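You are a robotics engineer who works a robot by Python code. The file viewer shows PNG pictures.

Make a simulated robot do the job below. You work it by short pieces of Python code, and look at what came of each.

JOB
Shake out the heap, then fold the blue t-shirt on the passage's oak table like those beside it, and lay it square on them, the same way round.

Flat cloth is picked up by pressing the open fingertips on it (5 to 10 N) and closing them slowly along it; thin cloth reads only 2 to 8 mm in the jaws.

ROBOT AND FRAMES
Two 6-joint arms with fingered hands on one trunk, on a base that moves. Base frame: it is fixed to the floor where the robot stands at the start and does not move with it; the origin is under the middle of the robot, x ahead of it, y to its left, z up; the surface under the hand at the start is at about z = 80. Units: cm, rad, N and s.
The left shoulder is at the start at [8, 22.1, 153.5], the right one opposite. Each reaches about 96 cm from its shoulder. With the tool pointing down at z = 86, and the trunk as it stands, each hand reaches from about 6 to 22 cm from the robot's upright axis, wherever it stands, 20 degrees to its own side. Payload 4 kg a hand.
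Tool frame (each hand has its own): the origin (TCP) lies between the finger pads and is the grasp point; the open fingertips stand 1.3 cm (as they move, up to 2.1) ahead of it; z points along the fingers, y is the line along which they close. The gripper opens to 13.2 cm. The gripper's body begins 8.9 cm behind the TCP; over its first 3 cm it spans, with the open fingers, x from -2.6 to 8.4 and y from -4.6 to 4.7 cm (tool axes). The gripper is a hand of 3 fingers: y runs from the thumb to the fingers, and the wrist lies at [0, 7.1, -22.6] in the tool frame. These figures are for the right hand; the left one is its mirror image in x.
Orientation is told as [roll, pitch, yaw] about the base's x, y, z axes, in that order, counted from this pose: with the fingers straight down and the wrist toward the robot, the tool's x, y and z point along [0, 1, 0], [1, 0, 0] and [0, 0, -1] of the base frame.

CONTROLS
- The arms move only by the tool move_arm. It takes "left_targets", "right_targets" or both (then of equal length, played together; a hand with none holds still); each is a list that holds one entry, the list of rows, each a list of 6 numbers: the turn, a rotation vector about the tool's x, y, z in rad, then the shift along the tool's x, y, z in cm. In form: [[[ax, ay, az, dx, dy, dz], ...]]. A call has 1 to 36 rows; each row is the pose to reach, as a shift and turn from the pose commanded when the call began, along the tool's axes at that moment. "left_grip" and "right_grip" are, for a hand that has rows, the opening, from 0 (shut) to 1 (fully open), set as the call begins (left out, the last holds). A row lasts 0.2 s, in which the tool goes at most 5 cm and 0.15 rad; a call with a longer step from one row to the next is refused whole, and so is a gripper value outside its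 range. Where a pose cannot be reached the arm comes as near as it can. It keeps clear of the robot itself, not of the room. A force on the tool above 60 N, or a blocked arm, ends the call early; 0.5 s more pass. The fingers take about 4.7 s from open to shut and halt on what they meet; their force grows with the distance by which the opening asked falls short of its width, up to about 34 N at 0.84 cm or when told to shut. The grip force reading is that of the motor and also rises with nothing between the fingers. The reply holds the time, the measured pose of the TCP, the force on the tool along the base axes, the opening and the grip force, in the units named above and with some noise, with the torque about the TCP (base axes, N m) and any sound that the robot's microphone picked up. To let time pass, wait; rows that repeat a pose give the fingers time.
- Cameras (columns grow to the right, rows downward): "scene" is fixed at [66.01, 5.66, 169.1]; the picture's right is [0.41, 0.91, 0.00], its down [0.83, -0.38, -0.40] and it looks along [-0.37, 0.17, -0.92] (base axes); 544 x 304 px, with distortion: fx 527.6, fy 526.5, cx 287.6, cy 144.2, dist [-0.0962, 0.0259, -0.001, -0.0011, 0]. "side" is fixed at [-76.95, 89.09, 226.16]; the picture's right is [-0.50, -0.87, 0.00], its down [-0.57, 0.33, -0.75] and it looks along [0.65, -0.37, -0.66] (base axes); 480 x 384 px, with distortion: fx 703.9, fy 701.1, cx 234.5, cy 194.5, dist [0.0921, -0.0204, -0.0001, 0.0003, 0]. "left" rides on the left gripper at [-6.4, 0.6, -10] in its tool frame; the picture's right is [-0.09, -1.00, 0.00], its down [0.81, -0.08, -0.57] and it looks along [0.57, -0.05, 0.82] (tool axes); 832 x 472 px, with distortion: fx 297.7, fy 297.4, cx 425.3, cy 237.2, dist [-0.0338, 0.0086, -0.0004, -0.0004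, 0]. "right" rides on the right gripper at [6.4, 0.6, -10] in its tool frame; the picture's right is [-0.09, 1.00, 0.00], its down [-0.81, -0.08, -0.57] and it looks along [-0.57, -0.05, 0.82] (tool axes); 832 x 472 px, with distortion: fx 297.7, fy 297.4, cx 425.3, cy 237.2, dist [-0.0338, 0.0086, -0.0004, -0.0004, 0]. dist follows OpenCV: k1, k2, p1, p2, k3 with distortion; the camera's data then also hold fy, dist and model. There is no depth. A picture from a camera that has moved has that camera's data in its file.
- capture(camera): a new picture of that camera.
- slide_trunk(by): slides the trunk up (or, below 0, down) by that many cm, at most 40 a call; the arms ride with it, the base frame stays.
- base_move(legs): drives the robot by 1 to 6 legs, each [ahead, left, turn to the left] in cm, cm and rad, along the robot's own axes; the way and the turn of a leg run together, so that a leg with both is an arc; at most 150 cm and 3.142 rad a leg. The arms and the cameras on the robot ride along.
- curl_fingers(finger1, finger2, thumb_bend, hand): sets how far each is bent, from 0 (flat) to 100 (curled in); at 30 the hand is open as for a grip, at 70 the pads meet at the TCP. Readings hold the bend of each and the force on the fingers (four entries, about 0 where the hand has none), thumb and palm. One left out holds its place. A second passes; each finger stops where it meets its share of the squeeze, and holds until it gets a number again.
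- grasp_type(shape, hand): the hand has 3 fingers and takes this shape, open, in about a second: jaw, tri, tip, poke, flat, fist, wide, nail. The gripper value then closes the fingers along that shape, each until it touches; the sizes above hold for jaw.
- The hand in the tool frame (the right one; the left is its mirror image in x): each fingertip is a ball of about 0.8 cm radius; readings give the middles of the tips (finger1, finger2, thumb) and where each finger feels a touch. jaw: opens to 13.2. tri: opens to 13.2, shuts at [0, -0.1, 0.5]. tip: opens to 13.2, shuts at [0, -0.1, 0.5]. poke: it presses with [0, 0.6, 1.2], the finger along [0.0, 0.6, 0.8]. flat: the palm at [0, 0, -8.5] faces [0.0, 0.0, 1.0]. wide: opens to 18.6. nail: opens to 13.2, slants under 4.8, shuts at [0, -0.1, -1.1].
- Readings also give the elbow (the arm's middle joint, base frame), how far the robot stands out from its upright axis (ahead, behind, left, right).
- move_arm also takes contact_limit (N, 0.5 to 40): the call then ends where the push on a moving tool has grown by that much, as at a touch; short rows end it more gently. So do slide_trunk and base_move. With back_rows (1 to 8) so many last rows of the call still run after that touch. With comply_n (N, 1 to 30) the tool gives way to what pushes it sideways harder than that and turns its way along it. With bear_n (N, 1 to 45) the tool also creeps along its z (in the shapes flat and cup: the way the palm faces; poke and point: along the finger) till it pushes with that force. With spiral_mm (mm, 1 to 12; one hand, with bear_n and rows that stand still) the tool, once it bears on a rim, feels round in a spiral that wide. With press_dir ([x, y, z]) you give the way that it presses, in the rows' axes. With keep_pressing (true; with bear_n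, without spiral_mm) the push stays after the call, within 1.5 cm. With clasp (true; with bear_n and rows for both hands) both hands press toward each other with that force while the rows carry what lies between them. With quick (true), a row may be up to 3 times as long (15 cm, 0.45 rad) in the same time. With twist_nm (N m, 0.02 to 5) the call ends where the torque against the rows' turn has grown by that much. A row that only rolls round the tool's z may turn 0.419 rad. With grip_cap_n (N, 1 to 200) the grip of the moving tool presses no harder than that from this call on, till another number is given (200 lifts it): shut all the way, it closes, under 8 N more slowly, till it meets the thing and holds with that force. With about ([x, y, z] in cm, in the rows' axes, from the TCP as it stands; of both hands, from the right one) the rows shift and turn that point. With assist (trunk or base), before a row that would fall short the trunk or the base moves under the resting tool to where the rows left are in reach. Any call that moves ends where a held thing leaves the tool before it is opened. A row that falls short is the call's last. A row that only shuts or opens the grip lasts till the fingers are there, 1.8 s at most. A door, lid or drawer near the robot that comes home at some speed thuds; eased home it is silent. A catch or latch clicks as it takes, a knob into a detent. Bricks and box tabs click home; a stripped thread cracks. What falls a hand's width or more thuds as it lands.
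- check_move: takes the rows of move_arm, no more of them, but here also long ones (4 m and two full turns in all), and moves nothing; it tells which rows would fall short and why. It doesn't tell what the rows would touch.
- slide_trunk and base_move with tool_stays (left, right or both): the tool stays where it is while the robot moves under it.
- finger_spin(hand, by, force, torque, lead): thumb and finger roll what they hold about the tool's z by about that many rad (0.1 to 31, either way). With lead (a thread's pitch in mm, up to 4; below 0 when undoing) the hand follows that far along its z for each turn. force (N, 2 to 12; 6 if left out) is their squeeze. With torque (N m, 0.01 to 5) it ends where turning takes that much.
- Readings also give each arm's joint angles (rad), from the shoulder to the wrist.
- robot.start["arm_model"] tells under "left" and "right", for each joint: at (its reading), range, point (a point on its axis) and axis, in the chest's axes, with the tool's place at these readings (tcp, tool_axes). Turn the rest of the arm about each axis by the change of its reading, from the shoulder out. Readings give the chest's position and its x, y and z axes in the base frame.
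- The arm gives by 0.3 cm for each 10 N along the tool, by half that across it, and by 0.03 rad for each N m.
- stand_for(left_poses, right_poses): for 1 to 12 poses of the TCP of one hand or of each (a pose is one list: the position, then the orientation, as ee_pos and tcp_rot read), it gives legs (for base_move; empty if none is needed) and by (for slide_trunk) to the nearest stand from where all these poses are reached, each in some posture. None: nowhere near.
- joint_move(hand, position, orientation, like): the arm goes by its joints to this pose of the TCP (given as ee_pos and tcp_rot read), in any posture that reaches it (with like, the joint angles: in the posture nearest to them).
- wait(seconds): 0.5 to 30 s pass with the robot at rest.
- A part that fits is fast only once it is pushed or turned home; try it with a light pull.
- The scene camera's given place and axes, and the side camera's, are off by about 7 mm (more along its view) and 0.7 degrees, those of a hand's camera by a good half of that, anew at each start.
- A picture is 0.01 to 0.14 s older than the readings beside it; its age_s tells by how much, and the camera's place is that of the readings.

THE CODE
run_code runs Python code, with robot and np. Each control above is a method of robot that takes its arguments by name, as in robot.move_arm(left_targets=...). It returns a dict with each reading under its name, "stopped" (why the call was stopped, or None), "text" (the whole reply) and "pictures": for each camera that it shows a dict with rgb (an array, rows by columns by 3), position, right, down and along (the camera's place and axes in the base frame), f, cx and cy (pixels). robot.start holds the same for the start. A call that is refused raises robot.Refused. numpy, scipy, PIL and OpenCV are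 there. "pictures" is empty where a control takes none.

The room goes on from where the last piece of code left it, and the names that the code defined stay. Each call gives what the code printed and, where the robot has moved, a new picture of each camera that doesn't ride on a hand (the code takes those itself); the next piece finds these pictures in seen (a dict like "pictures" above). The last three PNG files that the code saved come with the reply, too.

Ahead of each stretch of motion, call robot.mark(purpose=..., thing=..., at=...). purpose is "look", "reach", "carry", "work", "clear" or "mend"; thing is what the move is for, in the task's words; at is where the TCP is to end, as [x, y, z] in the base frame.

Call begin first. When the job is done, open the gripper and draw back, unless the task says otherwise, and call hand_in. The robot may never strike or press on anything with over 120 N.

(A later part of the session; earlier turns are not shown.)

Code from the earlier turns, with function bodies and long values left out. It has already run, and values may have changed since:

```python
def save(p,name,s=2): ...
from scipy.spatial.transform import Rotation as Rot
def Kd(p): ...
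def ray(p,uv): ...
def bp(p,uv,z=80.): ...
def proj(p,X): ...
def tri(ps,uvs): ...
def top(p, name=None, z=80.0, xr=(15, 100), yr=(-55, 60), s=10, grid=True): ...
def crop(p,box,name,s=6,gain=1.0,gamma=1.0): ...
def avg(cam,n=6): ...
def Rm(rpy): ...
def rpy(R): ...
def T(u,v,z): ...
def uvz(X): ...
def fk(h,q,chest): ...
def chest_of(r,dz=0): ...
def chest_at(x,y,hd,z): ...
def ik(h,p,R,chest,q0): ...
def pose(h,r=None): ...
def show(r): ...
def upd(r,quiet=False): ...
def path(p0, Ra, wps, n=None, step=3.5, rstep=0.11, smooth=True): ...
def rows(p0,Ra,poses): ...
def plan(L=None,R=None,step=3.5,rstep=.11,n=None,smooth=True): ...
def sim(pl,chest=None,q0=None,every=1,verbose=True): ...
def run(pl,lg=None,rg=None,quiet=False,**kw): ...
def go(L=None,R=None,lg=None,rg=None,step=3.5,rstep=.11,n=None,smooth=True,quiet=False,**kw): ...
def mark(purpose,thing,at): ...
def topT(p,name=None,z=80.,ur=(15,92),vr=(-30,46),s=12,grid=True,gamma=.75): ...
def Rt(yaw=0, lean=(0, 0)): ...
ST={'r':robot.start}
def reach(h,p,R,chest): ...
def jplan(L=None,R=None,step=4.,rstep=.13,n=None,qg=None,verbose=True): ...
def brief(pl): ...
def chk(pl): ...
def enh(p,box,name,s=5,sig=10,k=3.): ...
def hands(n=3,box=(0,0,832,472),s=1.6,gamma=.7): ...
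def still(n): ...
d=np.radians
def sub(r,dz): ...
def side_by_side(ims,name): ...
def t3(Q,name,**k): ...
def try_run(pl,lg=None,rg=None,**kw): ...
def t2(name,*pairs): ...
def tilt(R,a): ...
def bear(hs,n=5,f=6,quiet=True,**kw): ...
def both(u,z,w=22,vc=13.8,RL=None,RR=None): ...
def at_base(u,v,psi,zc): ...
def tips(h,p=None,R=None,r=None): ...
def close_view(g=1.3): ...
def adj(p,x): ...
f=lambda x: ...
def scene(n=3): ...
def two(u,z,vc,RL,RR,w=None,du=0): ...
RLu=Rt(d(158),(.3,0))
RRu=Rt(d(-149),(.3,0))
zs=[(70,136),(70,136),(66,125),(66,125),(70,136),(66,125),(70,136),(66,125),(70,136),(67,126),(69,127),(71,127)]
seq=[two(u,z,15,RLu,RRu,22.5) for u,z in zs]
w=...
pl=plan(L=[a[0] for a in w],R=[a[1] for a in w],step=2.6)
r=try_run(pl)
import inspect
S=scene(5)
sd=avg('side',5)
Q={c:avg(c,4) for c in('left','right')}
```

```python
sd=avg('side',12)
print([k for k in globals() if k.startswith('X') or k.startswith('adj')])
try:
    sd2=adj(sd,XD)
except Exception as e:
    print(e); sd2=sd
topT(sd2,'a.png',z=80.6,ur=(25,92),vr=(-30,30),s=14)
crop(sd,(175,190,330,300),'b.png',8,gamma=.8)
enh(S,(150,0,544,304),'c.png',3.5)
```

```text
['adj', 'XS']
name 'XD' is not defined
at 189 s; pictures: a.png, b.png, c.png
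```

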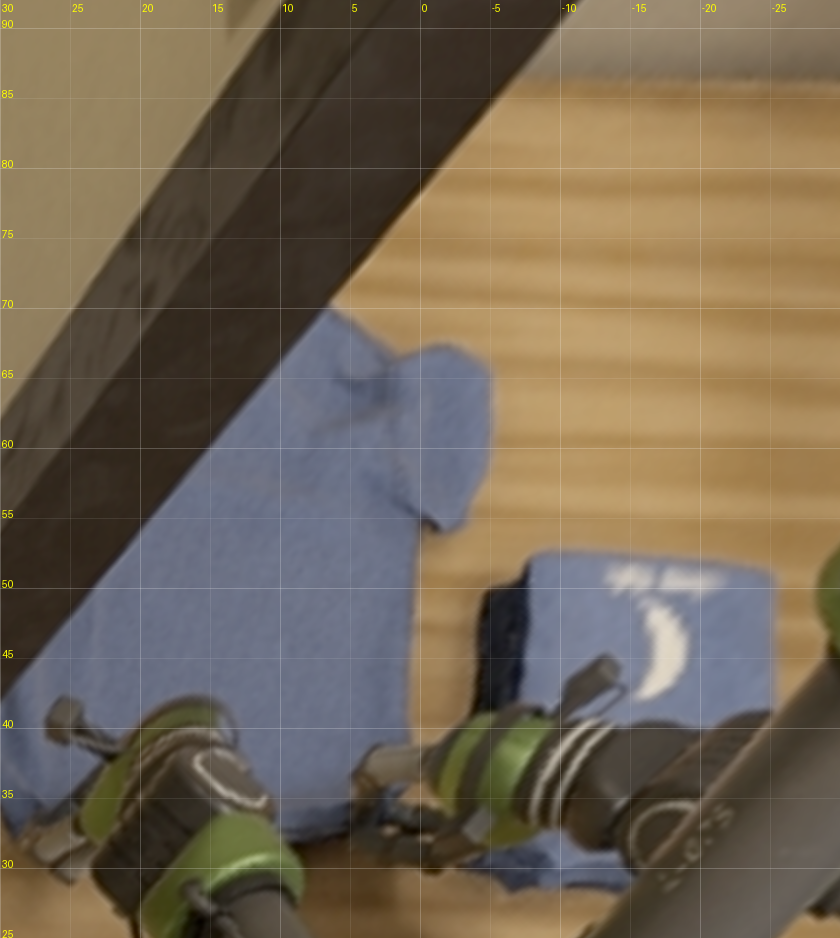

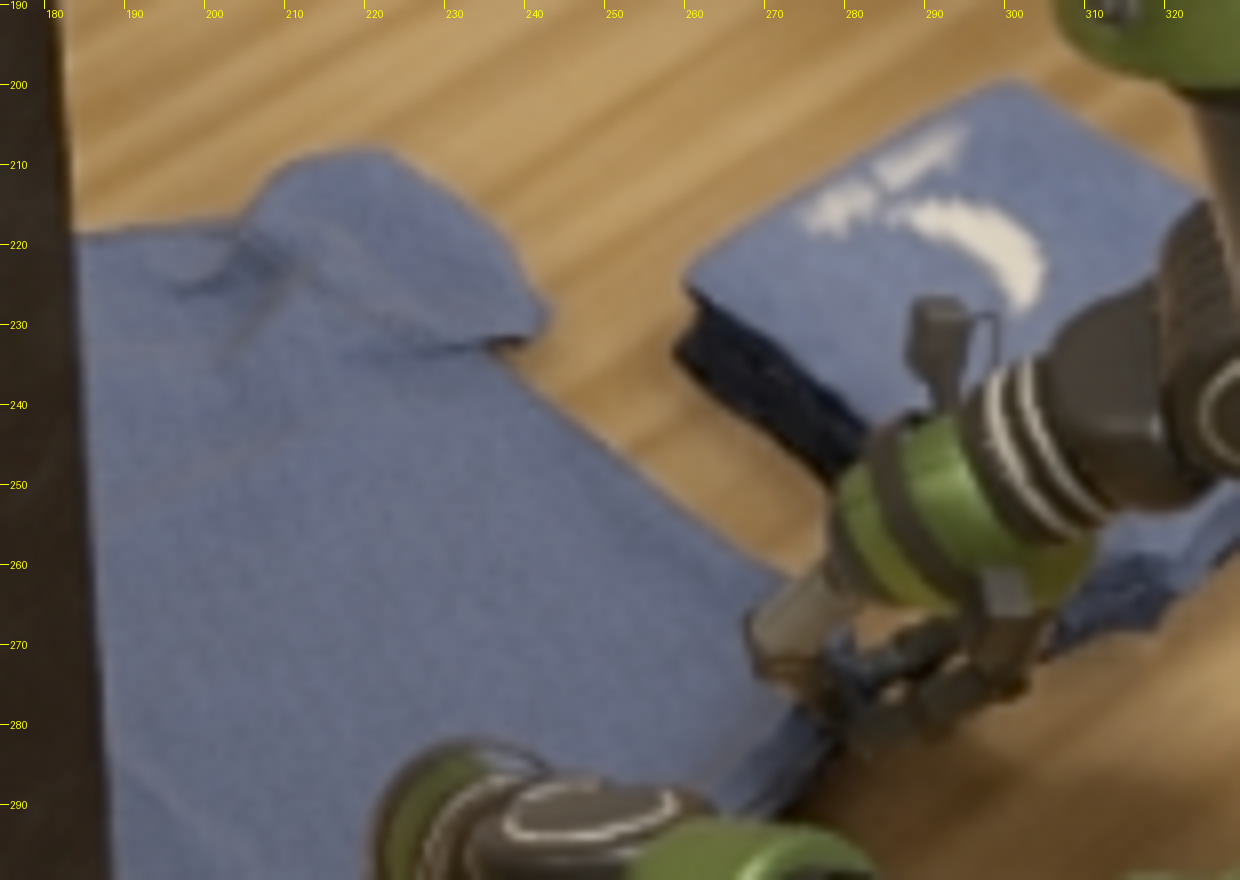

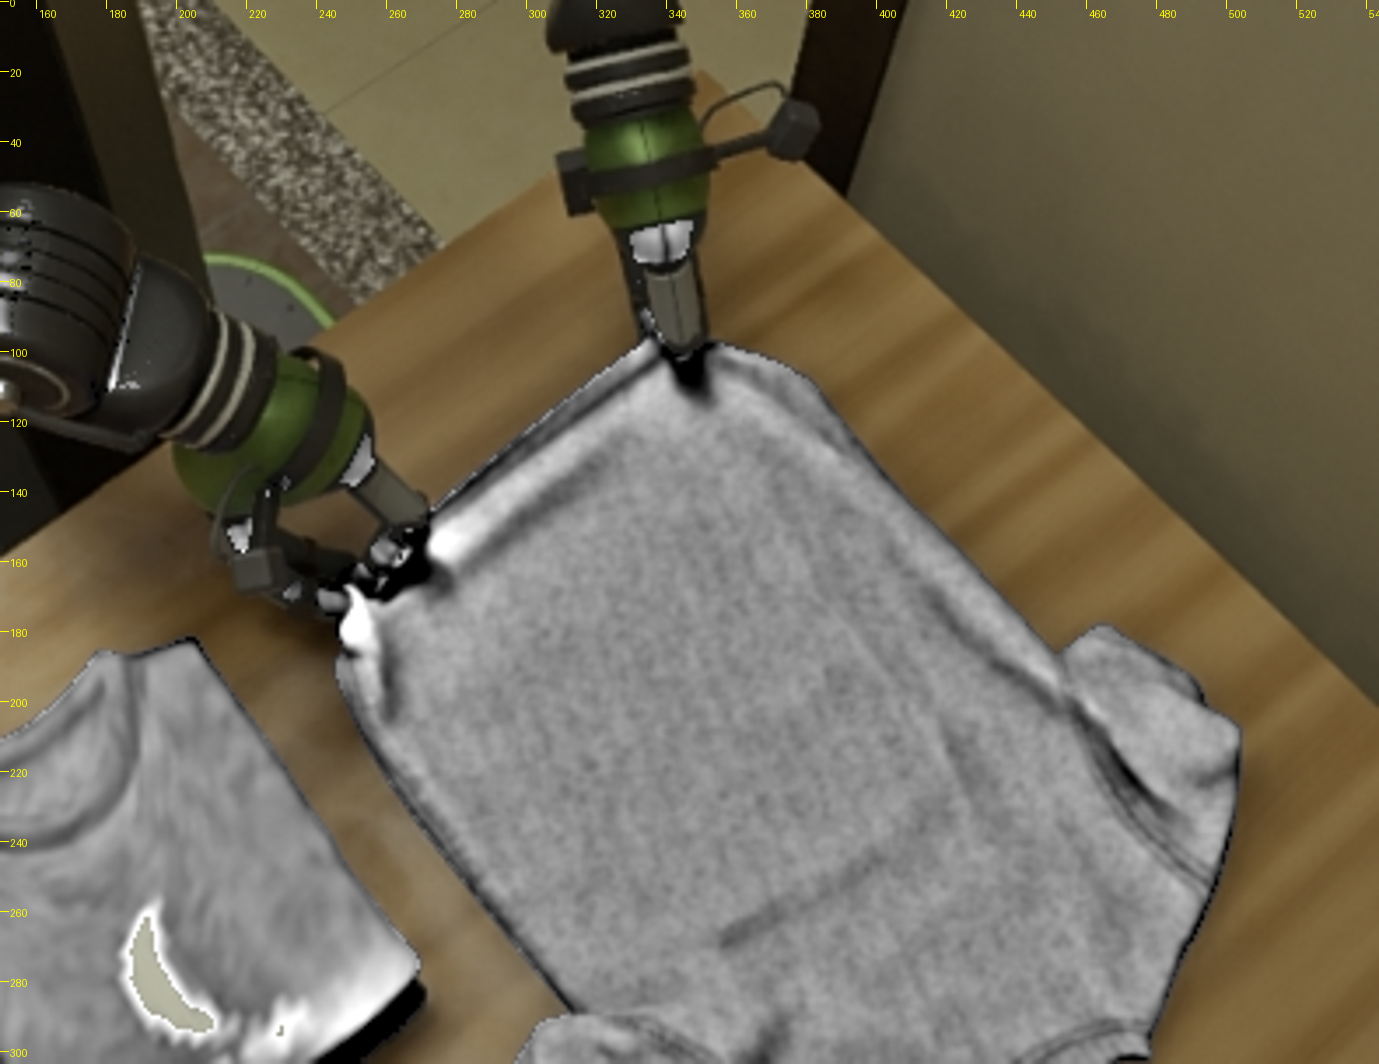

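```python
ch=chest_of(ST['r']); q=np.array(ST['r']['left_joint angles'])
o=fk('left',q,ch); print(type(o[2]), np.array([uvz(x) for x in o[2]]) if np.ndim(o[2])==2 else o[2])
print(robot.start['arm_model']['left'])
print(ch)
import dis
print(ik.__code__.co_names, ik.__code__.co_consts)
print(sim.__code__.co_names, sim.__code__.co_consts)
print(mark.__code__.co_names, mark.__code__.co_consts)
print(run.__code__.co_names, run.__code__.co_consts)
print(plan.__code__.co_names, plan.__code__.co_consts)
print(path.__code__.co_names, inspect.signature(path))
```

```text
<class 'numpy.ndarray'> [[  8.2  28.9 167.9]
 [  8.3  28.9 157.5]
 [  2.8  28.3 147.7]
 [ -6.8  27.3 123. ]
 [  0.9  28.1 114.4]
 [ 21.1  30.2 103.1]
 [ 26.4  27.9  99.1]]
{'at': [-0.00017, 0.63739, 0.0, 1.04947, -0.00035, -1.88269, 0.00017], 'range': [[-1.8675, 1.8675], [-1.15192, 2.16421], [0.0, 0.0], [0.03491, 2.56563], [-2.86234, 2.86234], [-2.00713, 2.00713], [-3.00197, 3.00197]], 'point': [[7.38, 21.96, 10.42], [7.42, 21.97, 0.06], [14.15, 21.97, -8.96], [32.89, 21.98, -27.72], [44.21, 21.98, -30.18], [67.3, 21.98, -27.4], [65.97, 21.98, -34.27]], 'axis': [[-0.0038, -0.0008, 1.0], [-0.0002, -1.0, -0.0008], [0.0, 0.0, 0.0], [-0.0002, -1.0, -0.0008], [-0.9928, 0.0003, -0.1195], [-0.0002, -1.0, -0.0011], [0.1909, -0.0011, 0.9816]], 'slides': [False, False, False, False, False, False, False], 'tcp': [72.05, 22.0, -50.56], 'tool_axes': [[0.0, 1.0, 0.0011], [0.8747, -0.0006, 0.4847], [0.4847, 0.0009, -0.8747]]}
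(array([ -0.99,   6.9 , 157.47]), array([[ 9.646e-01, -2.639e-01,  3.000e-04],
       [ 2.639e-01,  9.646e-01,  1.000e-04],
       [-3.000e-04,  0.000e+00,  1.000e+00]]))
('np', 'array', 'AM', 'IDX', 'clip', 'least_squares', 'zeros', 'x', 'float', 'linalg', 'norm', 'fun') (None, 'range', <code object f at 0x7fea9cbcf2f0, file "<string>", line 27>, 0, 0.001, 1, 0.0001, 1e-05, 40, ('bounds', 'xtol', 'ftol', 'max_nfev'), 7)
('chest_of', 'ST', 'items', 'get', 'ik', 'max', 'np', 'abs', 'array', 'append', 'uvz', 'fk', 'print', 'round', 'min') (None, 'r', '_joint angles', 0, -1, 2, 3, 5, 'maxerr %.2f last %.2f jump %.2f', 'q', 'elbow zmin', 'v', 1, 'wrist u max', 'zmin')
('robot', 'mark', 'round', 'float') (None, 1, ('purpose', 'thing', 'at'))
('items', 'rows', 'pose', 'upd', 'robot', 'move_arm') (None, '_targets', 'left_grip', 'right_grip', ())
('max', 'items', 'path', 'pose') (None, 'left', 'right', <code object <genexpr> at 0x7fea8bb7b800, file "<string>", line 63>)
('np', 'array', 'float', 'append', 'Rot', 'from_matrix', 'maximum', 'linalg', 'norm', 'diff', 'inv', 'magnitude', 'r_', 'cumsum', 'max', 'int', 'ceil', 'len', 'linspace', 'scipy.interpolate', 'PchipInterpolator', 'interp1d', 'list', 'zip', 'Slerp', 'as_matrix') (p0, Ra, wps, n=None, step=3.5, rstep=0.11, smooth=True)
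at 189 s; pictures: none, as the robot has not moved
```

```python
def body(h,q,ch):
    p,R,J=fk(h,q,ch); sx=1 if h=='right' else -1
    P=[];r=[]
    def seg(a,b,ra,n=6):
        for t in np.linspace(0,1,n): P.append(a+(b-a)*t); r.append(ra)
    seg(J[2],J[3],7);seg(J[3],J[4],6.5,3);seg(J[4],J[5],5.2);seg(J[5],J[6],5.8,3)
    seg(J[6],p+R@np.array([0,0,-11]),4.8,4)
    for y in(-4,4): seg(p+R@np.array([0,y*.7,-9]),p+R@np.array([0,y*1.2,-4]),2.,2); seg(p+R@np.array([0,y*1.2,-4]),p+R@np.array([0,y*.3,-.5]),1.3,3)
    P.append(p+R@np.array([sx*6.9,.6,-11]));r.append(2.6)
    return np.array([uvz(x) for x in P]),np.array(r)
def clear(qs,ch):
    B={h:body(h,qs[h],ch) for h in qs}; o={}
    if len(B)==2:
        (a,ra),(b,rb)=B['left'],B['right']; o['arms']=(np.linalg.norm(a[:,None]-b[None],axis=2)-ra[:,None]-rb[None]).min()
    P=np.vstack([b[0] for b in B.values()]); r=np.concatenate([b[1] for b in B.values()])
    def box(lo,hi): return (np.linalg.norm(np.maximum(0,np.maximum(np.array(lo)-P,P-np.array(hi))),axis=1)-r).min()
    o['wall']=box([26,41.8,0],[95,60,250]); o['stack']=box([28,-23,80],[53,-3,86])
    big=r>4; o['table']=(np.linalg.norm(np.maximum(0,np.maximum(np.array([19.6,-47,70])-P[big],P[big]-np.array([90,42,80.2]))),axis=1)-r[big]).min()
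    return o
def evalseq(seq,ch,q0=None,verbose=True):
    qs={h:np.array((q0 or {}).get(h,ST['r'][h+'_joint angles'])) for h in seq[0]}; out=[]
    for st in seq:
        es={}
        for h,(p,R) in st.items():
            qs[h],es[h]=ik(h,p,R,ch,qs[h])
        c=clear(qs,ch); out.append((es,c,{h:qs[h].copy() for h in qs}))
        if verbose: print({h[0]:round(e,2) for h,e in es.items()},{k:round(float(v),1) for k,v in c.items()},*[qs[h][[0,1,3,4,5,6]].round(2) for h in qs])
    return out
Q0={'left':np.array([0,.3,0,1.2,0,-1.2,2.]),'right':np.array([0,.3,0,1.2,0,-1.2,-2.])}
print(clear({h:np.array(ST['r'][h+'_joint angles']) for h in('left','right')},chest_of(ST['r'])))
for vb,psi,zc in[(7,0,137),(15,0,137),(20,0,137),(20,0,141)]:
    print('LEFT flap base',vb,psi,zc)
    seq=[{'left':(T(36,v1,z1),Rt(d(115),(0,.3))),'right':(T(u2,v2,z2),Rt(d(-120),(.3,.45)))} for v1,z1,u2,v2,z2 in[(30.5,81.5,67,35,81.5),(24.2,86,67,24.2,91),(18.5,82.5,67,12,82.5)]]
    evalseq(seq,at_base(.6,vb,psi,zc),{'left':np.array([0,0,0,2.,0,-1.2,-2.]),'right':np.array([0,.5,0,1.,0,-1.2,2.])})
```

```text
{'arms': np.float64(11.966527487215247), 'wall': np.float64(6.499999999999995), 'stack': np.float64(1.1400636936215167), 'table': np.float64(8.900000000000002)}
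LEFT flap base 7 0 137
{'l': 14.59, 'r': 0.54} {'arms': 14.6, 'wall': 3.2, 'stack': 18.0, 'table': 3.5} [-0.82 -0.73  2.16 -0.7  -0.84 -3.  ] [-0.62  0.89  0.21  1.86 -0.39  1.09]
{'l': 13.53, 'r': 0.0} {'arms': 10.7, 'wall': 13.7, 'stack': 11.0, 'table': 8.5} [-0.93 -0.66  2.29 -0.61 -1.03 -3.  ] [-0.46  0.48  1.23  0.86 -0.73  2.19]
{'l': 11.65, 'r': 0.0} {'arms': 10.4, 'wall': 15.7, 'stack': 6.7, 'table': 5.5} [-0.94 -0.5   2.15 -0.53 -1.07 -3.  ] [-0.24  0.36  1.16  1.15 -0.82  1.8 ]
LEFT flap base 15 0 137
{'l': 12.44, 'r': 0.0} {'arms': 8.5, 'wall': 2.9, 'stack': 13.5, 'table': 4.2} [-0.9  -0.58  2.14 -0.58 -0.98 -3.  ] [-0.5   0.58  0.78  1.25 -0.52  1.71]
{'l': 11.73, 'r': 0.0} {'arms': 6.7, 'wall': 12.3, 'stack': 10.5, 'table': 9.1} [-0.97 -0.45  2.22 -0.5  -1.19 -3.  ] [-0.32  0.39  1.37  0.93 -0.87  2.12]
{'l': 9.86, 'r': 0.0} {'arms': 6.3, 'wall': 11.1, 'stack': 6.2, 'table': 6.2} [-0.99 -0.29  2.04 -0.42 -1.22 -3.  ] [-0.09  0.32  1.22  1.18 -0.97  1.75]
LEFT flap base 20 0 137
{'l': 11.26, 'r': 0.0} {'arms': 5.9, 'wall': 2.9, 'stack': 13.3, 'table': 4.6} [-0.94 -0.46  2.11 -0.51 -1.08 -3.  ] [-0.42  0.49  0.94  1.19 -0.62  1.77]
{'l': 10.62, 'r': 0.0} {'arms': 3.9, 'wall': 9.5, 'stack': 10.8, 'table': 9.5} [-0.99 -0.31  2.15 -0.43 -1.29 -3.  ] [-0.23  0.35  1.43  0.98 -0.96  2.08]
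{'l': 8.75, 'r': 0.0} {'arms': 3.7, 'wall': 8.5, 'stack': 6.1, 'table': 6.5} [-1.01 -0.16  1.95 -0.37 -1.29 -3.  ] [ 0.02  0.32  1.23  1.2  -1.07  1.7 ]
LEFT flap base 20 0 141
{'l': 10.63, 'r': 0.0} {'arms': 6.9, 'wall': 2.9, 'stack': 16.3, 'table': 4.7} [-0.92 -0.44  1.98 -0.51 -0.99 -3.  ] [-0.42  0.55  0.72  1.42 -0.57  1.49]
{'l': 9.93, 'r': 0.0} {'arms': 4.3, 'wall': 9.6, 'stack': 13.2, 'table': 9.6} [-0.98 -0.31  2.04 -0.43 -1.2  -3.  ] [-0.23  0.35  1.32  1.05 -0.9   1.96]
{'l': 8.11, 'r': 0.0} {'arms': 4.7, 'wall': 8.4, 'stack': 7.2, 'table': 6.6} [-1.   -0.16  1.84 -0.37 -1.19 -3.  ] [ 0.02  0.34  1.07  1.27 -1.02  1.56]
at 189 s; pictures: none, as the robot has not moved
```

```python
QN={'left':np.array([0,0,0,2.,0,-1.2,2.]),'right':np.array([0,0,0,2.,0,-1.2,2.])}
QF={'left':np.array([0,.5,0,1.,0,-1.2,2.]),'right':np.array([0,.5,0,1.,0,-1.2,2.])}
for vb,psi,zc in[(7,0,137),(7,0,134),(12,0,137),(15,0,139)]:
    print('LEFT flap base',vb,psi,zc)
    seq=[{'left':(T(36,v1,z1),Rt(d(115),(0,l1))),'right':(T(u2,v2,z2),Rt(d(-120),(.3,.45)))} for v1,z1,l1,u2,v2,z2 in[(30.5,81.5,0.1,67,35,81.5),(24.2,86,.2,67,24.2,91),(18.5,82.5,.3,67,12,82.5)]]
    evalseq(seq,at_base(.6,vb,psi,zc),{'left':QN['left'],'right':QF['right']})
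for vb,psi,zc in[(7,0,137),(12,0,137),(0,0,137)]:
    print('RIGHT flap (left far) base',vb,psi,zc)
    seq=[{'right':(T(36,v1,z1),Rt(d(-115),(0,l1))),'left':(T(u2,v2,z2),Rt(d(120),(.3,-.45)))} for v1,z1,l1,u2,v2,z2 in[(0.5,81.5,-0.2,67,-5,81.5),(6.2,86,-.2,67,6.2,91),(12,82.5,-.3,67,18,82.5)]]
    evalseq(seq,at_base(.6,vb,psi,zc),{'right':QN['left'],'left':QF['right']})
    print('RIGHT flap (right far) base',vb,psi,zc)
    seq=[{'left':(T(36,v1,z1),Rt(d(110),(0,l1))),'right':(T(u2,v2,z2),Rt(d(-120),(.3,l2)))} for v1,z1,l1,u2,v2,z2,l2 in[(0.5,81.5,-0.2,67,-5,81.5,0),(6.2,86,-.2,67,6.2,91,-.15),(12,82.5,-.3,67,18,82.5,-.3)]]
    evalseq(seq,at_base(.6,vb,psi,zc),{'left':QN['left'],'right':QF['right']})
```

```text
LEFT flap base 7 0 137
{'l': 0.0, 'r': 0.54} {'arms': 11.5, 'wall': 1.4, 'stack': 18.0, 'table': 6.2} [ 0.22 -0.33  2.13  0.58 -1.61  1.85] [-0.62  0.89  0.21  1.86 -0.39  1.09]
{'l': 0.0, 'r': 0.0} {'arms': 11.5, 'wall': 9.7, 'stack': 11.0, 'table': 11.8} [-0.12 -0.32  2.27  0.39 -1.59  2.18] [-0.46  0.48  1.23  0.86 -0.73  2.19]
{'l': 0.0, 'r': 0.0} {'arms': 11.9, 'wall': 13.5, 'stack': 6.7, 'table': 6.9} [-0.42 -0.28  2.13  0.2  -1.46  2.4 ] [-0.24  0.36  1.16  1.15 -0.82  1.8 ]
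LEFT flap base 7 0 134
{'l': 0.0, 'r': 0.0} {'arms': 11.3, 'wall': 1.4, 'stack': 13.3, 'table': 5.9} [ 0.22 -0.32  2.21  0.59 -1.69  1.9 ] [-0.62  0.76  0.55  1.33 -0.4   1.66]
{'l': 0.0, 'r': 0.0} {'arms': 11.5, 'wall': 9.6, 'stack': 9.2, 'table': 11.8} [-0.12 -0.29  2.34  0.4  -1.69  2.22] [-0.46  0.49  1.3   0.8  -0.79  2.28]
{'l': 0.0, 'r': 0.0} {'arms': 12.0, 'wall': 13.2, 'stack': 4.5, 'table': 6.9} [-0.42 -0.26  2.21  0.2  -1.55  2.42] [-0.24  0.35  1.26  1.08 -0.86  1.91]
LEFT flap base 12 0 137
{'l': 0.0, 'r': 0.0} {'arms': 10.4, 'wall': 1.4, 'stack': 14.1, 'table': 5.9} [ 0.03 -0.35  2.15  0.54 -1.51  2.01] [-0.55  0.66  0.65  1.35 -0.46  1.61]
{'l': 0.0, 'r': 0.0} {'arms': 10.0, 'wall': 7.7, 'stack': 10.6, 'table': 11.8} [-0.31 -0.29  2.24  0.32 -1.54  2.35] [-0.37  0.42  1.32  0.9  -0.82  2.15]
{'l': 0.0, 'r': 0.0} {'arms': 9.7, 'wall': 10.1, 'stack': 6.3, 'table': 6.9} [-0.57 -0.21  2.08  0.13 -1.44  2.55] [-0.15  0.33  1.21  1.17 -0.92  1.77]
LEFT flap base 15 0 139
{'l': 0.0, 'r': 0.0} {'arms': 9.8, 'wall': 1.4, 'stack': 15.2, 'table': 5.9} [-0.09 -0.35  2.09  0.5  -1.4   2.09] [-0.5   0.62  0.66  1.41 -0.5   1.53]
{'l': 0.0, 'r': 0.0} {'arms': 8.8, 'wall': 6.4, 'stack': 11.7, 'table': 11.8} [-0.42 -0.27  2.17  0.28 -1.46  2.42] [-0.32  0.39  1.32  0.97 -0.84  2.06]
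{'l': 0.0, 'r': 0.0} {'arms': 8.3, 'wall': 8.4, 'stack': 7.2, 'table': 6.9} [-0.65 -0.18  1.98  0.1  -1.38  2.62] [-0.09  0.33  1.15  1.22 -0.95  1.67]
RIGHT flap (left far) base 7 0 137
{'r': 0.0, 'l': 0.0} {'arms': 4.5, 'wall': 11.4, 'stack': -1.7, 'table': 5.9} [-0.51 -0.25  2.08  0.24 -1.37  2.49] [-0.37  0.44  1.01  1.18 -0.68  1.78]
{'r': 0.0, 'l': 0.0} {'arms': 5.2, 'wall': 8.5, 'stack': 5.5, 'table': 11.8} [-0.67 -0.13  2.11  0.16 -1.48  2.67] [-0.16  0.33  1.45  1.01 -1.02  2.04]
{'r': 0.0, 'l': 0.0} {'arms': 4.0, 'wall': 3.0, 'stack': 9.9, 'table': 6.9} [-0.84 -0.01  1.88  0.02 -1.43  2.8 ] [ 0.08  0.32  1.22  1.21 -1.13  1.67]
RIGHT flap (right far) base 7 0 137
{'l': 0.0, 'r': 0.0} {'arms': 6.2, 'wall': 14.1, 'stack': -1.7, 'table': 7.0} [-0.6  -0.19  1.95  0.59 -1.08  2.45] [-0.08  0.3   1.37  0.64 -1.04  1.93]
{'l': 0.0, 'r': 0.0} {'arms': 3.6, 'wall': 13.3, 'stack': 5.4, 'table': 11.8} [-0.43 -0.25  2.13  0.66 -1.27  2.39] [-0.36  0.42  1.49  0.24 -1.17  2.33]
{'l': 0.0, 'r': 0.0} {'arms': 3.5, 'wall': 10.3, 'stack': 10.0, 'table': 7.5} [-0.15 -0.33  2.06  0.9  -1.32  2.07] [-0.61  0.63  0.89 -0.07 -0.83  2.58]
RIGHT flap (left far) base 12 0 137
{'r': 0.0, 'l': 0.0} {'arms': 6.3, 'wall': 7.9, 'stack': -1.7, 'table': 5.9} [-0.34 -0.31  2.12  0.31 -1.4   2.33] [-0.45  0.52  0.89  1.21 -0.58  1.76]
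{'r': 0.0, 'l': 0.0} {'arms': 7.4, 'wall': 5.1, 'stack': 5.5, 'table': 11.8} [-0.53 -0.21  2.18  0.23 -1.5   2.55] [-0.25  0.36  1.41  0.96 -0.93  2.09]
{'r': 0.0, 'l': 0.0} {'arms': 6.3, 'wall': 1.5, 'stack': 10.1, 'table': 6.9} [-0.74 -0.1   1.97  0.06 -1.44  2.71] [-0.02  0.32  1.23  1.19 -1.03  1.72]
RIGHT flap (right far) base 12 0 137
{'l': 0.0, 'r': 0.0} {'arms': 4.1, 'wall': 11.4, 'stack': -1.7, 'table': 7.0} [-0.72 -0.11  1.87  0.51 -1.02  2.57] [ 0.02  0.29  1.38  0.69 -1.1   1.84]
{'l': 0.0, 'r': 0.0} {'arms': 1.6, 'wall': 9.9, 'stack': 5.4, 'table': 11.8} [-0.58 -0.18  2.08  0.57 -1.2   2.52] [-0.27  0.37  1.56  0.31 -1.21  2.24]
{'l': 0.0, 'r': 0.0} {'arms': 1.5, 'wall': 8.1, 'stack': 10.0, 'table': 7.5} [-0.34 -0.3   2.03  0.83 -1.19  2.2 ] [-0.53  0.53  1.07 -0.   -0.9   2.48]
RIGHT flap (left far) base 0 0 137
{'r': 0.0, 'l': 0.0} {'arms': 1.5, 'wall': 16.5, 'stack': -1.7, 'table': 5.9} [-0.7  -0.14  1.98  0.15 -1.34  2.68] [-0.24  0.37  1.13  1.18 -0.81  1.76]
{'r': 0.0, 'l': 0.0} {'arms': 2.0, 'wall': 13.3, 'stack': 5.5, 'table': 11.8} [-0.82 -0.01  1.98  0.09 -1.46  2.81] [-0.02  0.32  1.48  1.08 -1.14  1.97]
{'r': 0.0, 'l': 0.0} {'arms': 0.8, 'wall': 3.0, 'stack': 9.4, 'table': 6.9} [-0.95  0.13  1.71 -0.03 -1.4   2.91] [ 0.22  0.36  1.17  1.23 -1.25  1.61]
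RIGHT flap (right far) base 0 0 137
{'l': 0.0, 'r': 0.0} {'arms': 9.2, 'wall': 19.0, 'stack': -1.7, 'table': 7.0} [-0.39 -0.28  2.03  0.71 -1.19  2.26] [-0.22  0.33  1.33  0.55 -0.95  2.06]
{'l': 0.0, 'r': 0.0} {'arms': 6.4, 'wall': 17.6, 'stack': 5.4, 'table': 11.8} [-0.19 -0.31  2.18  0.77 -1.42  2.2 ] [-0.48  0.5   1.36  0.16 -1.1   2.44]
{'l': 0.0, 'r': 0.0} {'arms': 6.4, 'wall': 11.0, 'stack': 10.0, 'table': 7.5} [ 0.12 -0.34  2.06  0.97 -1.54  1.91] [-0.7   0.88  0.42 -0.18 -0.63  2.75]
at 189 s; pictures: none, as the robot has not moved
```

```python
def Rp(yaw,a=0):
    # closing axis level, leaned about it
    return Rt(d(yaw))@Rot.from_rotvec([0,a,0]).as_matrix()
print(np.round(Rp(-120,.3)[:,2],2), uvz(Rp(-120,.3)[:,2]),uvz(Rp(120,.3)[:,2]))
for ub,vb,zc in[(.6,7,139),(.6,12,139),(.6,15,141),(-3,15,137)]:
    print('LEFT flap base',ub,vb,zc)
    seq=[{'left':(T(27.5,31,81.5),Rp(115)),'right':(T(59,34.5,81.5),Rp(-120))},
         {'left':(T(27.5,25,86),Rt(d(110),(0,.2))),'right':(T(59,25,91),Rt(d(-120),(0,.2)))},
         {'left':(T(27.5,19,82.5),Rt(d(105),(0,.45))),'right':(T(59,13,82.5),Rt(d(-110),(0,.45)))}]
    evalseq(seq,at_base(ub,vb,0,zc),{'left':QN['left'],'right':QF['right']})
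    print('  RIGHT flap (left far)')
    seq=[{'right':(T(27.,1.5,81.5),Rp(-115)),'left':(T(59,-3,81.5),Rp(120))},
         {'right':(T(27.,7,86),Rt(d(-105),(0,-.2))),'left':(T(59,7,91),Rt(d(120),(0,-.2)))},
         {'right':(T(27.,13,82.5),Rt(d(-95),(0,-.45))),'left':(T(59,19,82.5),Rt(d(110),(0,-.45)))}]
    evalseq(seq,at_base(ub,vb,0,zc),{'right':QN['left'],'left':QF['right']})
pl=plan(L=[(T(25.9,27.7,83.0),Rt(d(148),(.2,0)))],R=[(T(25.9,5.1,83.2),Rt(d(-124),(.2,0)))],step=1.5)
chk(pl); sim(pl)
```

```text
[ 0.29 -0.07 -0.96] [ 0.3 -0.1 -1. ] [-0.3 -0.1 -1. ]
LEFT flap base 0.6 7 139
{'l': 0.0, 'r': 0.92} {'arms': 15.0, 'wall': -1.2, 'stack': 25.0, 'table': 7.5} [ 0.48 -0.54  2.19  0.7  -1.66  1.6 ] [-0.74  0.96  0.21  0.4  -0.51  2.56]
{'l': 0.0, 'r': 0.0} {'arms': 11.6, 'wall': 9.0, 'stack': 15.1, 'table': 11.8} [-0.11 -0.57  2.37  0.43 -1.5   2.05] [-0.56  0.51  1.27  0.5  -1.06  2.61]
{'l': 0.0, 'r': 0.0} {'arms': 11.3, 'wall': 15.7, 'stack': 7.8, 'table': 7.4} [-0.66 -0.43  2.18  0.08 -1.48  2.46] [-0.25  0.34  1.2   1.09 -1.11  1.93]
  RIGHT flap (left far)
{'r': 0.0, 'l': 0.0} {'arms': 6.0, 'wall': 12.9, 'stack': 1.0, 'table': 7.5} [-0.57 -0.52  2.19  0.4  -1.08  2.5 ] [-0.5   0.45  1.15  0.41 -1.01  2.48]
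{'r': 0.0, 'l': 0.0} {'arms': 4.0, 'wall': 9.7, 'stack': 6.2, 'table': 11.8} [-0.86 -0.3   2.19  0.17 -1.42  2.7 ] [-0.24  0.31  1.58  0.67 -1.32  2.4 ]
{'r': 0.0, 'l': 0.0} {'arms': 1.3, 'wall': 1.2, 'stack': 11.7, 'table': 7.4} [-1.05 -0.04  1.85  0.08 -1.57  2.7 ] [ 0.12  0.3   1.25  1.13 -1.45  1.77]
LEFT flap base 0.6 12 139
{'l': 0.0, 'r': 0.0} {'arms': 12.1, 'wall': -1.2, 'stack': 21.5, 'table': 7.5} [ 0.21 -0.59  2.22  0.68 -1.47  1.79] [-0.68  0.74  0.64  0.34 -0.75  2.6 ]
{'l': 0.0, 'r': 0.0} {'arms': 9.7, 'wall': 8.8, 'stack': 14.1, 'table': 11.8} [-0.39 -0.53  2.35  0.34 -1.42  2.3 ] [-0.48  0.44  1.39  0.55 -1.13  2.56]
{'l': 0.0, 'r': 0.0} {'arms': 8.9, 'wall': 12.2, 'stack': 7.8, 'table': 7.4} [-0.82 -0.33  2.11  0.04 -1.5   2.61] [-0.15  0.3   1.24  1.1  -1.2   1.89]
  RIGHT flap (left far)
{'r': 0.0, 'l': 0.0} {'arms': 8.0, 'wall': 9.4, 'stack': 1.0, 'table': 7.5} [-0.32 -0.59  2.22  0.53 -1.17  2.23] [-0.58  0.54  1.    0.37 -0.93  2.54]
{'r': 0.0, 'l': 0.0} {'arms': 6.5, 'wall': 6.3, 'stack': 6.2, 'table': 11.8} [-0.72 -0.4   2.27  0.24 -1.42  2.55] [-0.34  0.35  1.53  0.62 -1.25  2.46]
{'r': 0.0, 'l': 0.0} {'arms': 4.2, 'wall': 0.9, 'stack': 11.7, 'table': 7.4} [-0.97 -0.15  1.96  0.09 -1.58  2.63] [ 0.02  0.29  1.26  1.12 -1.36  1.82]
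LEFT flap base 0.6 15 141
{'l': 0.0, 'r': 0.0} {'arms': 11.4, 'wall': -1.2, 'stack': 22.0, 'table': 7.5} [ 0.03 -0.59  2.16  0.66 -1.31  1.89] [-0.64  0.67  0.71  0.38 -0.76  2.55]
{'l': 0.0, 'r': 0.0} {'arms': 8.6, 'wall': 8.1, 'stack': 15.4, 'table': 11.8} [-0.53 -0.5   2.27  0.28 -1.34  2.42] [-0.43  0.39  1.4   0.59 -1.13  2.49]
{'l': 0.0, 'r': 0.0} {'arms': 7.6, 'wall': 10.6, 'stack': 7.8, 'table': 7.4} [-0.89 -0.27  2.01  0.02 -1.45  2.68] [-0.09  0.3   1.18  1.13 -1.23  1.81]
  RIGHT flap (left far)
{'r': 0.0, 'l': 0.0} {'arms': 10.0, 'wall': 7.4, 'stack': 1.0, 'table': 7.5} [-0.14 -0.6   2.17  0.61 -1.21  2.03] [-0.62  0.62  0.8   0.38 -0.81  2.54]
{'r': 0.0, 'l': 0.0} {'arms': 7.8, 'wall': 4.2, 'stack': 6.2, 'table': 11.8} [-0.61 -0.46  2.25  0.29 -1.37  2.43] [-0.39  0.37  1.44  0.61 -1.16  2.47]
{'r': 0.0, 'l': 0.0} {'arms': 6.3, 'wall': -0.8, 'stack': 11.7, 'table': 7.4} [-0.91 -0.22  1.96  0.11 -1.52  2.57] [-0.05  0.3   1.19  1.13 -1.27  1.79]
LEFT flap base -3 15 137
{'l': 0.0, 'r': 0.0} {'arms': 10.3, 'wall': -1.2, 'stack': 21.7, 'table': 7.5} [ 0.02 -0.49  2.23  0.64 -1.44  2.  ] [-0.61  0.77  0.65  0.39 -0.81  2.52]
{'l': 0.0, 'r': 0.0} {'arms': 7.8, 'wall': 8.6, 'stack': 13.9, 'table': 11.8} [-0.45 -0.38  2.31  0.31 -1.52  2.4 ] [-0.4   0.5   1.34  0.59 -1.19  2.5 ]
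{'l': 0.0, 'r': 0.0} {'arms': 7.0, 'wall': 12.6, 'stack': 7.6, 'table': 7.4} [-0.8  -0.2   2.06  0.04 -1.58  2.6 ] [-0.08  0.4   1.16  1.11 -1.27  1.87]
  RIGHT flap (left far)
{'r': 0.0, 'l': 0.0} {'arms': 8.8, 'wall': 8.9, 'stack': 1.0, 'table': 7.5} [-0.12 -0.5   2.23  0.59 -1.36  2.11] [-0.59  0.72  0.74  0.39 -0.86  2.52]
{'r': 0.0, 'l': 0.0} {'arms': 7.2, 'wall': 5.2, 'stack': 6.2, 'table': 11.8} [-0.53 -0.35  2.29  0.32 -1.54  2.4 ] [-0.37  0.48  1.38  0.61 -1.22  2.48]
{'r': 0.0, 'l': 0.0} {'arms': 5.8, 'wall': -0.7, 'stack': 11.7, 'table': 7.4} [-0.82 -0.14  2.01  0.13 -1.65  2.49] [-0.04  0.39  1.17  1.12 -1.31  1.86]
left hand would fall short: row 5, 6 (row 5: the arm would meet the robot's body; short by 0.6 cm and 0.0 rad; no clear posture reaches the last pose from here; it does with the base 10.0 cm ahead and 0.0 to the left; it does with the tool turned by [-0.122, 0.227, -0.017] rad about the base axes; with assist the robot looks for a place from which the rows are in reach)
right hand would fall short: row 3, 4, 5, 6 (row 3: joint 6 at its end (1 is at the shoulder); short by 0.9 cm and 0.0 rad; another posture of the arm reaches the last pose; with assist the robot looks for a place from which the rows are in reach)
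left maxerr 0.00 last 0.00 jump 0.06 q [ 0.34 -0.64  0.    1.66  1.12 -0.66  1.39] elbow zmin 123.2 v 22.4 26.8 wrist u max 20.4 v 30.5 31.4 zmin 103.1
right maxerr 1.28 last 1.28 jump 0.12 q [-0.9  -0.45  0.    1.6  -0.02 -0.33  3.  ] elbow zmin 121.2 v -25.3 -22.3 wrist u max 22.5 v -2.0 -1.4 zmin 103.9
at 189 s; pictures: scene, side
```

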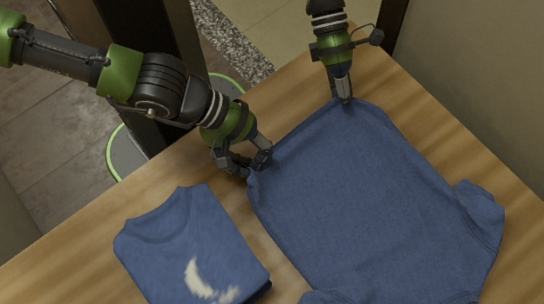

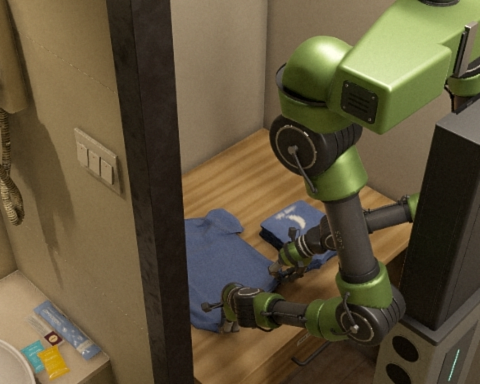

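```python
Q={c:avg(c,8) for c in('left','right')}
crop(Q['left'],(300,0,600,330),'a.png',3.5,gamma=.7,gain=1.2)
crop(Q['right'],(260,0,560,330),'b.png',3.5,gamma=.7,gain=1.2)
S=scene(10); crop(S,(220,70,400,220),'c.png',7,gamma=.65)
```

```text
at 189 s; pictures: a.png, b.png, c.png
```

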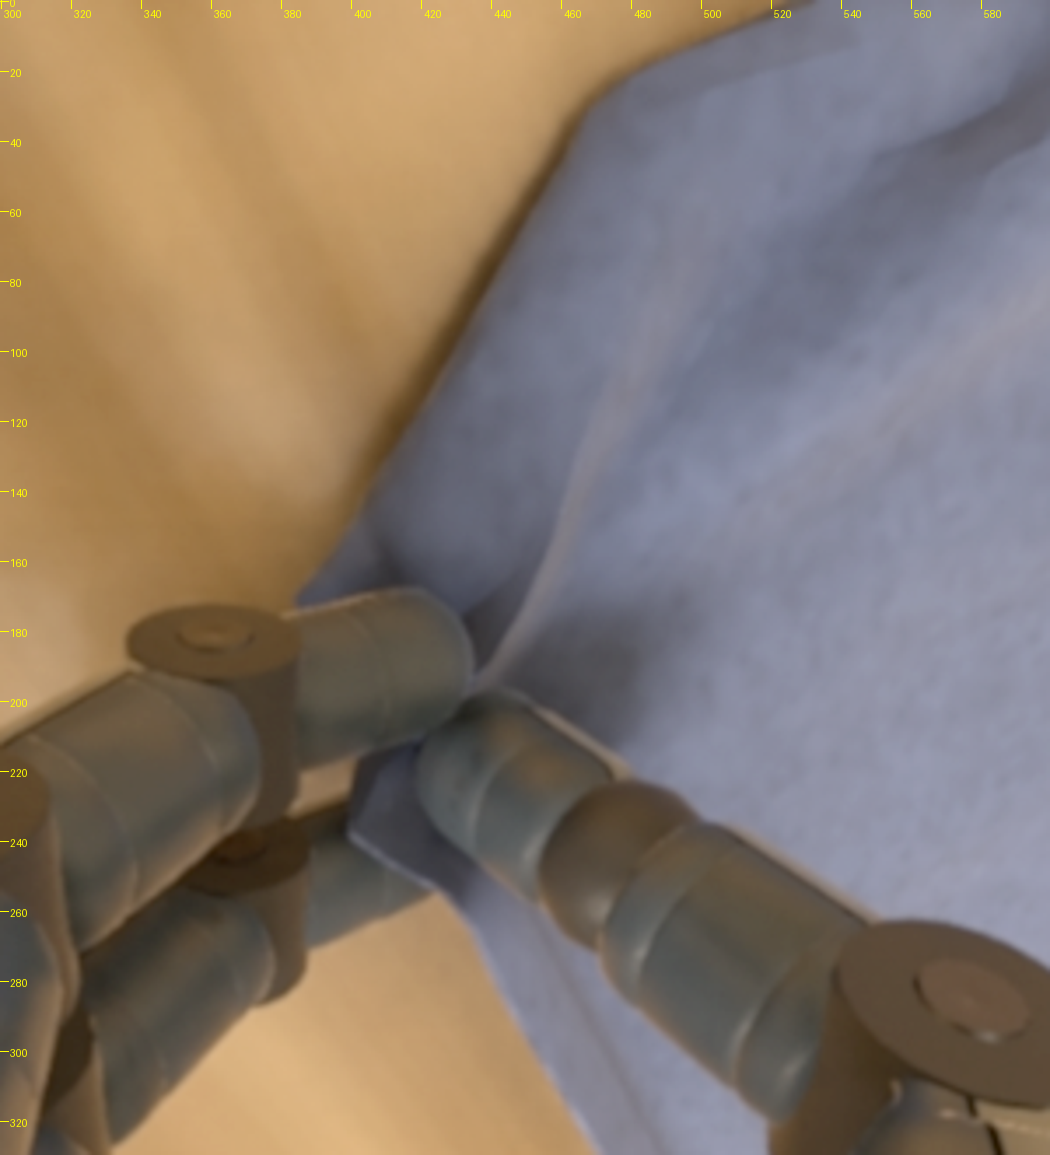

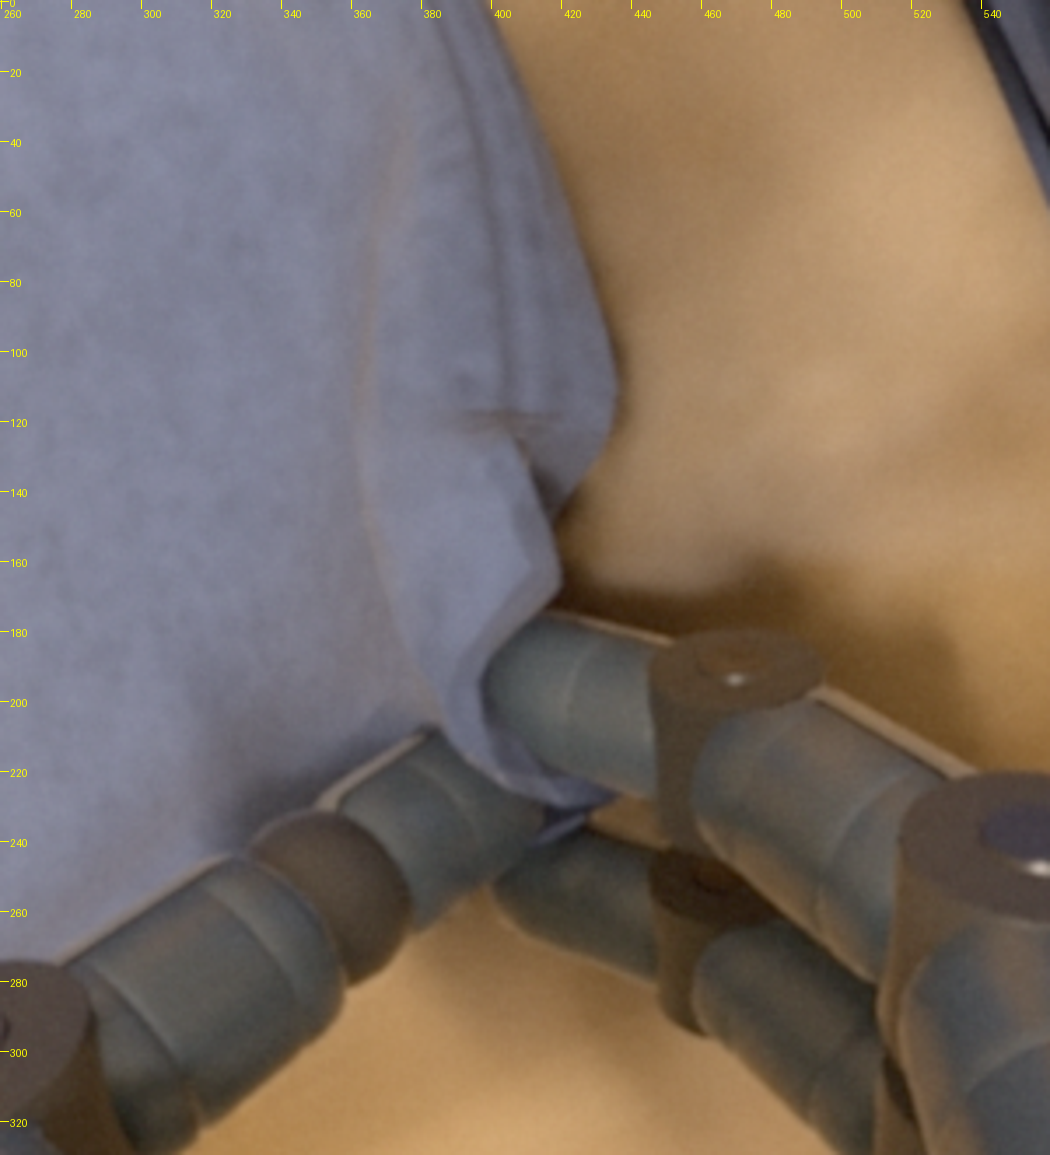

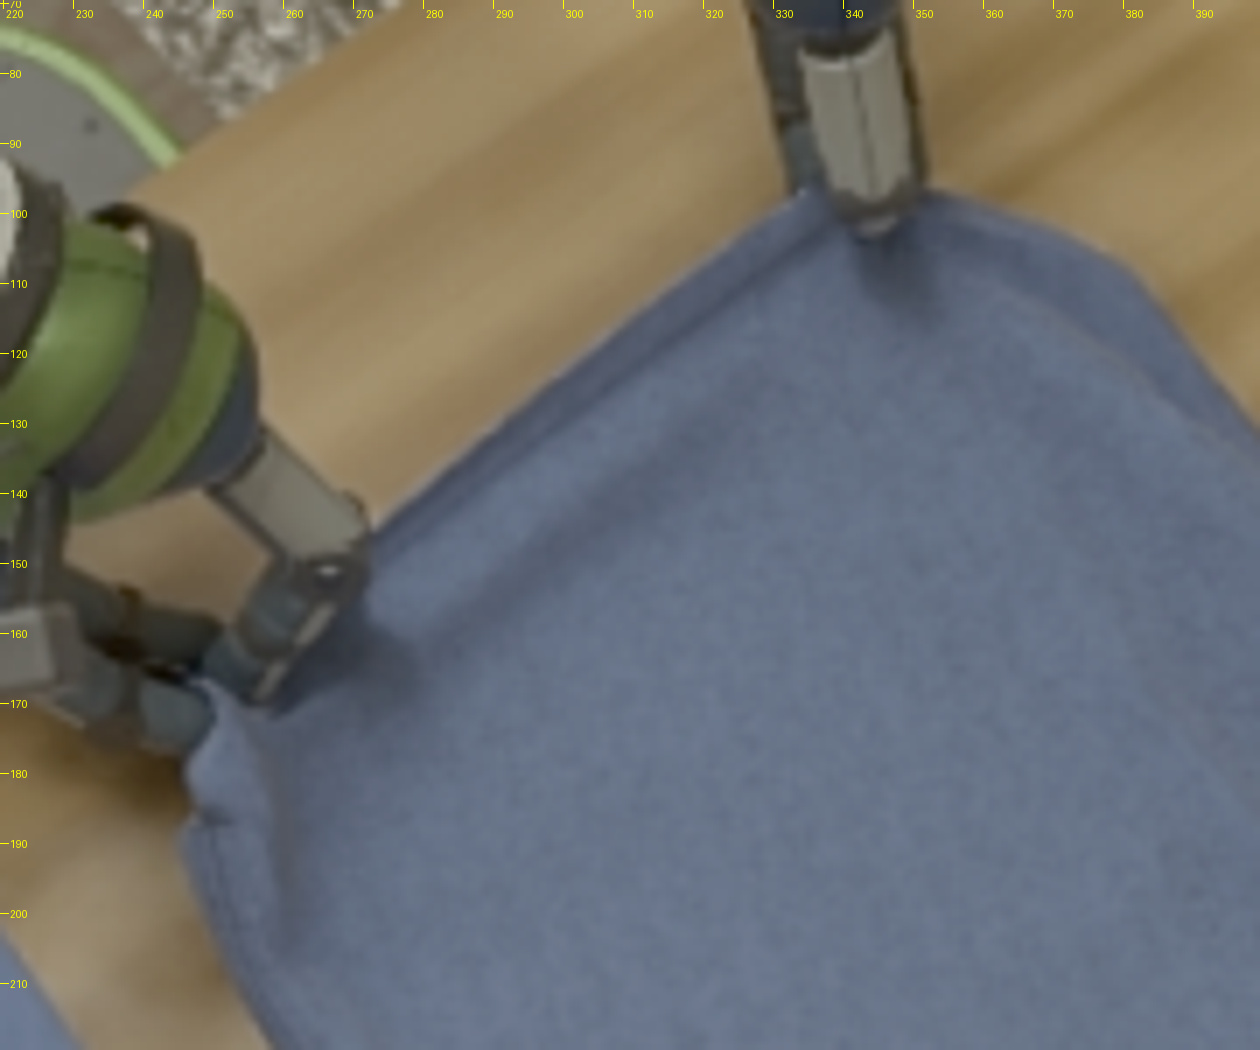

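```python
mark('carry','blue t-shirt',T(26.4,27.7,83.2))
r=upd(robot.base_move(legs=[[-7.5,1.0,0]]))
S=scene(4); topT(S,'a.png',z=80.5)
sd=avg('side',8); crop(sd,(175,190,330,350),'b.png',6,gamma=.8)
```

```text
left pos [18.39, 33.69, 83.17] uvz [26.6 27.6 83.2] rot [-0.166, 0.255, 2.833] F [-0.9, 1.0, 1.2] gap 0.0 gF 18.3 q [ 0.1  -0.52  0.    1.58  1.23 -0.45  1.43]
right pos [24.29, 11.98, 83.27] uvz [26.6  5.1 83.3] rot [0.248, 0.162, -1.876] F [-0.2, 0.1, -1.2] gap 0.22 gF 17.4 q [-0.74 -0.36  0.    1.52  0.03 -0.26  2.79]
t 191.1 stopped None chest [-8.19, 5.94, 157.47] [-8.41, 5.92, 0.265]
at 192 s; pictures: scene, side, a.png, b.png
```

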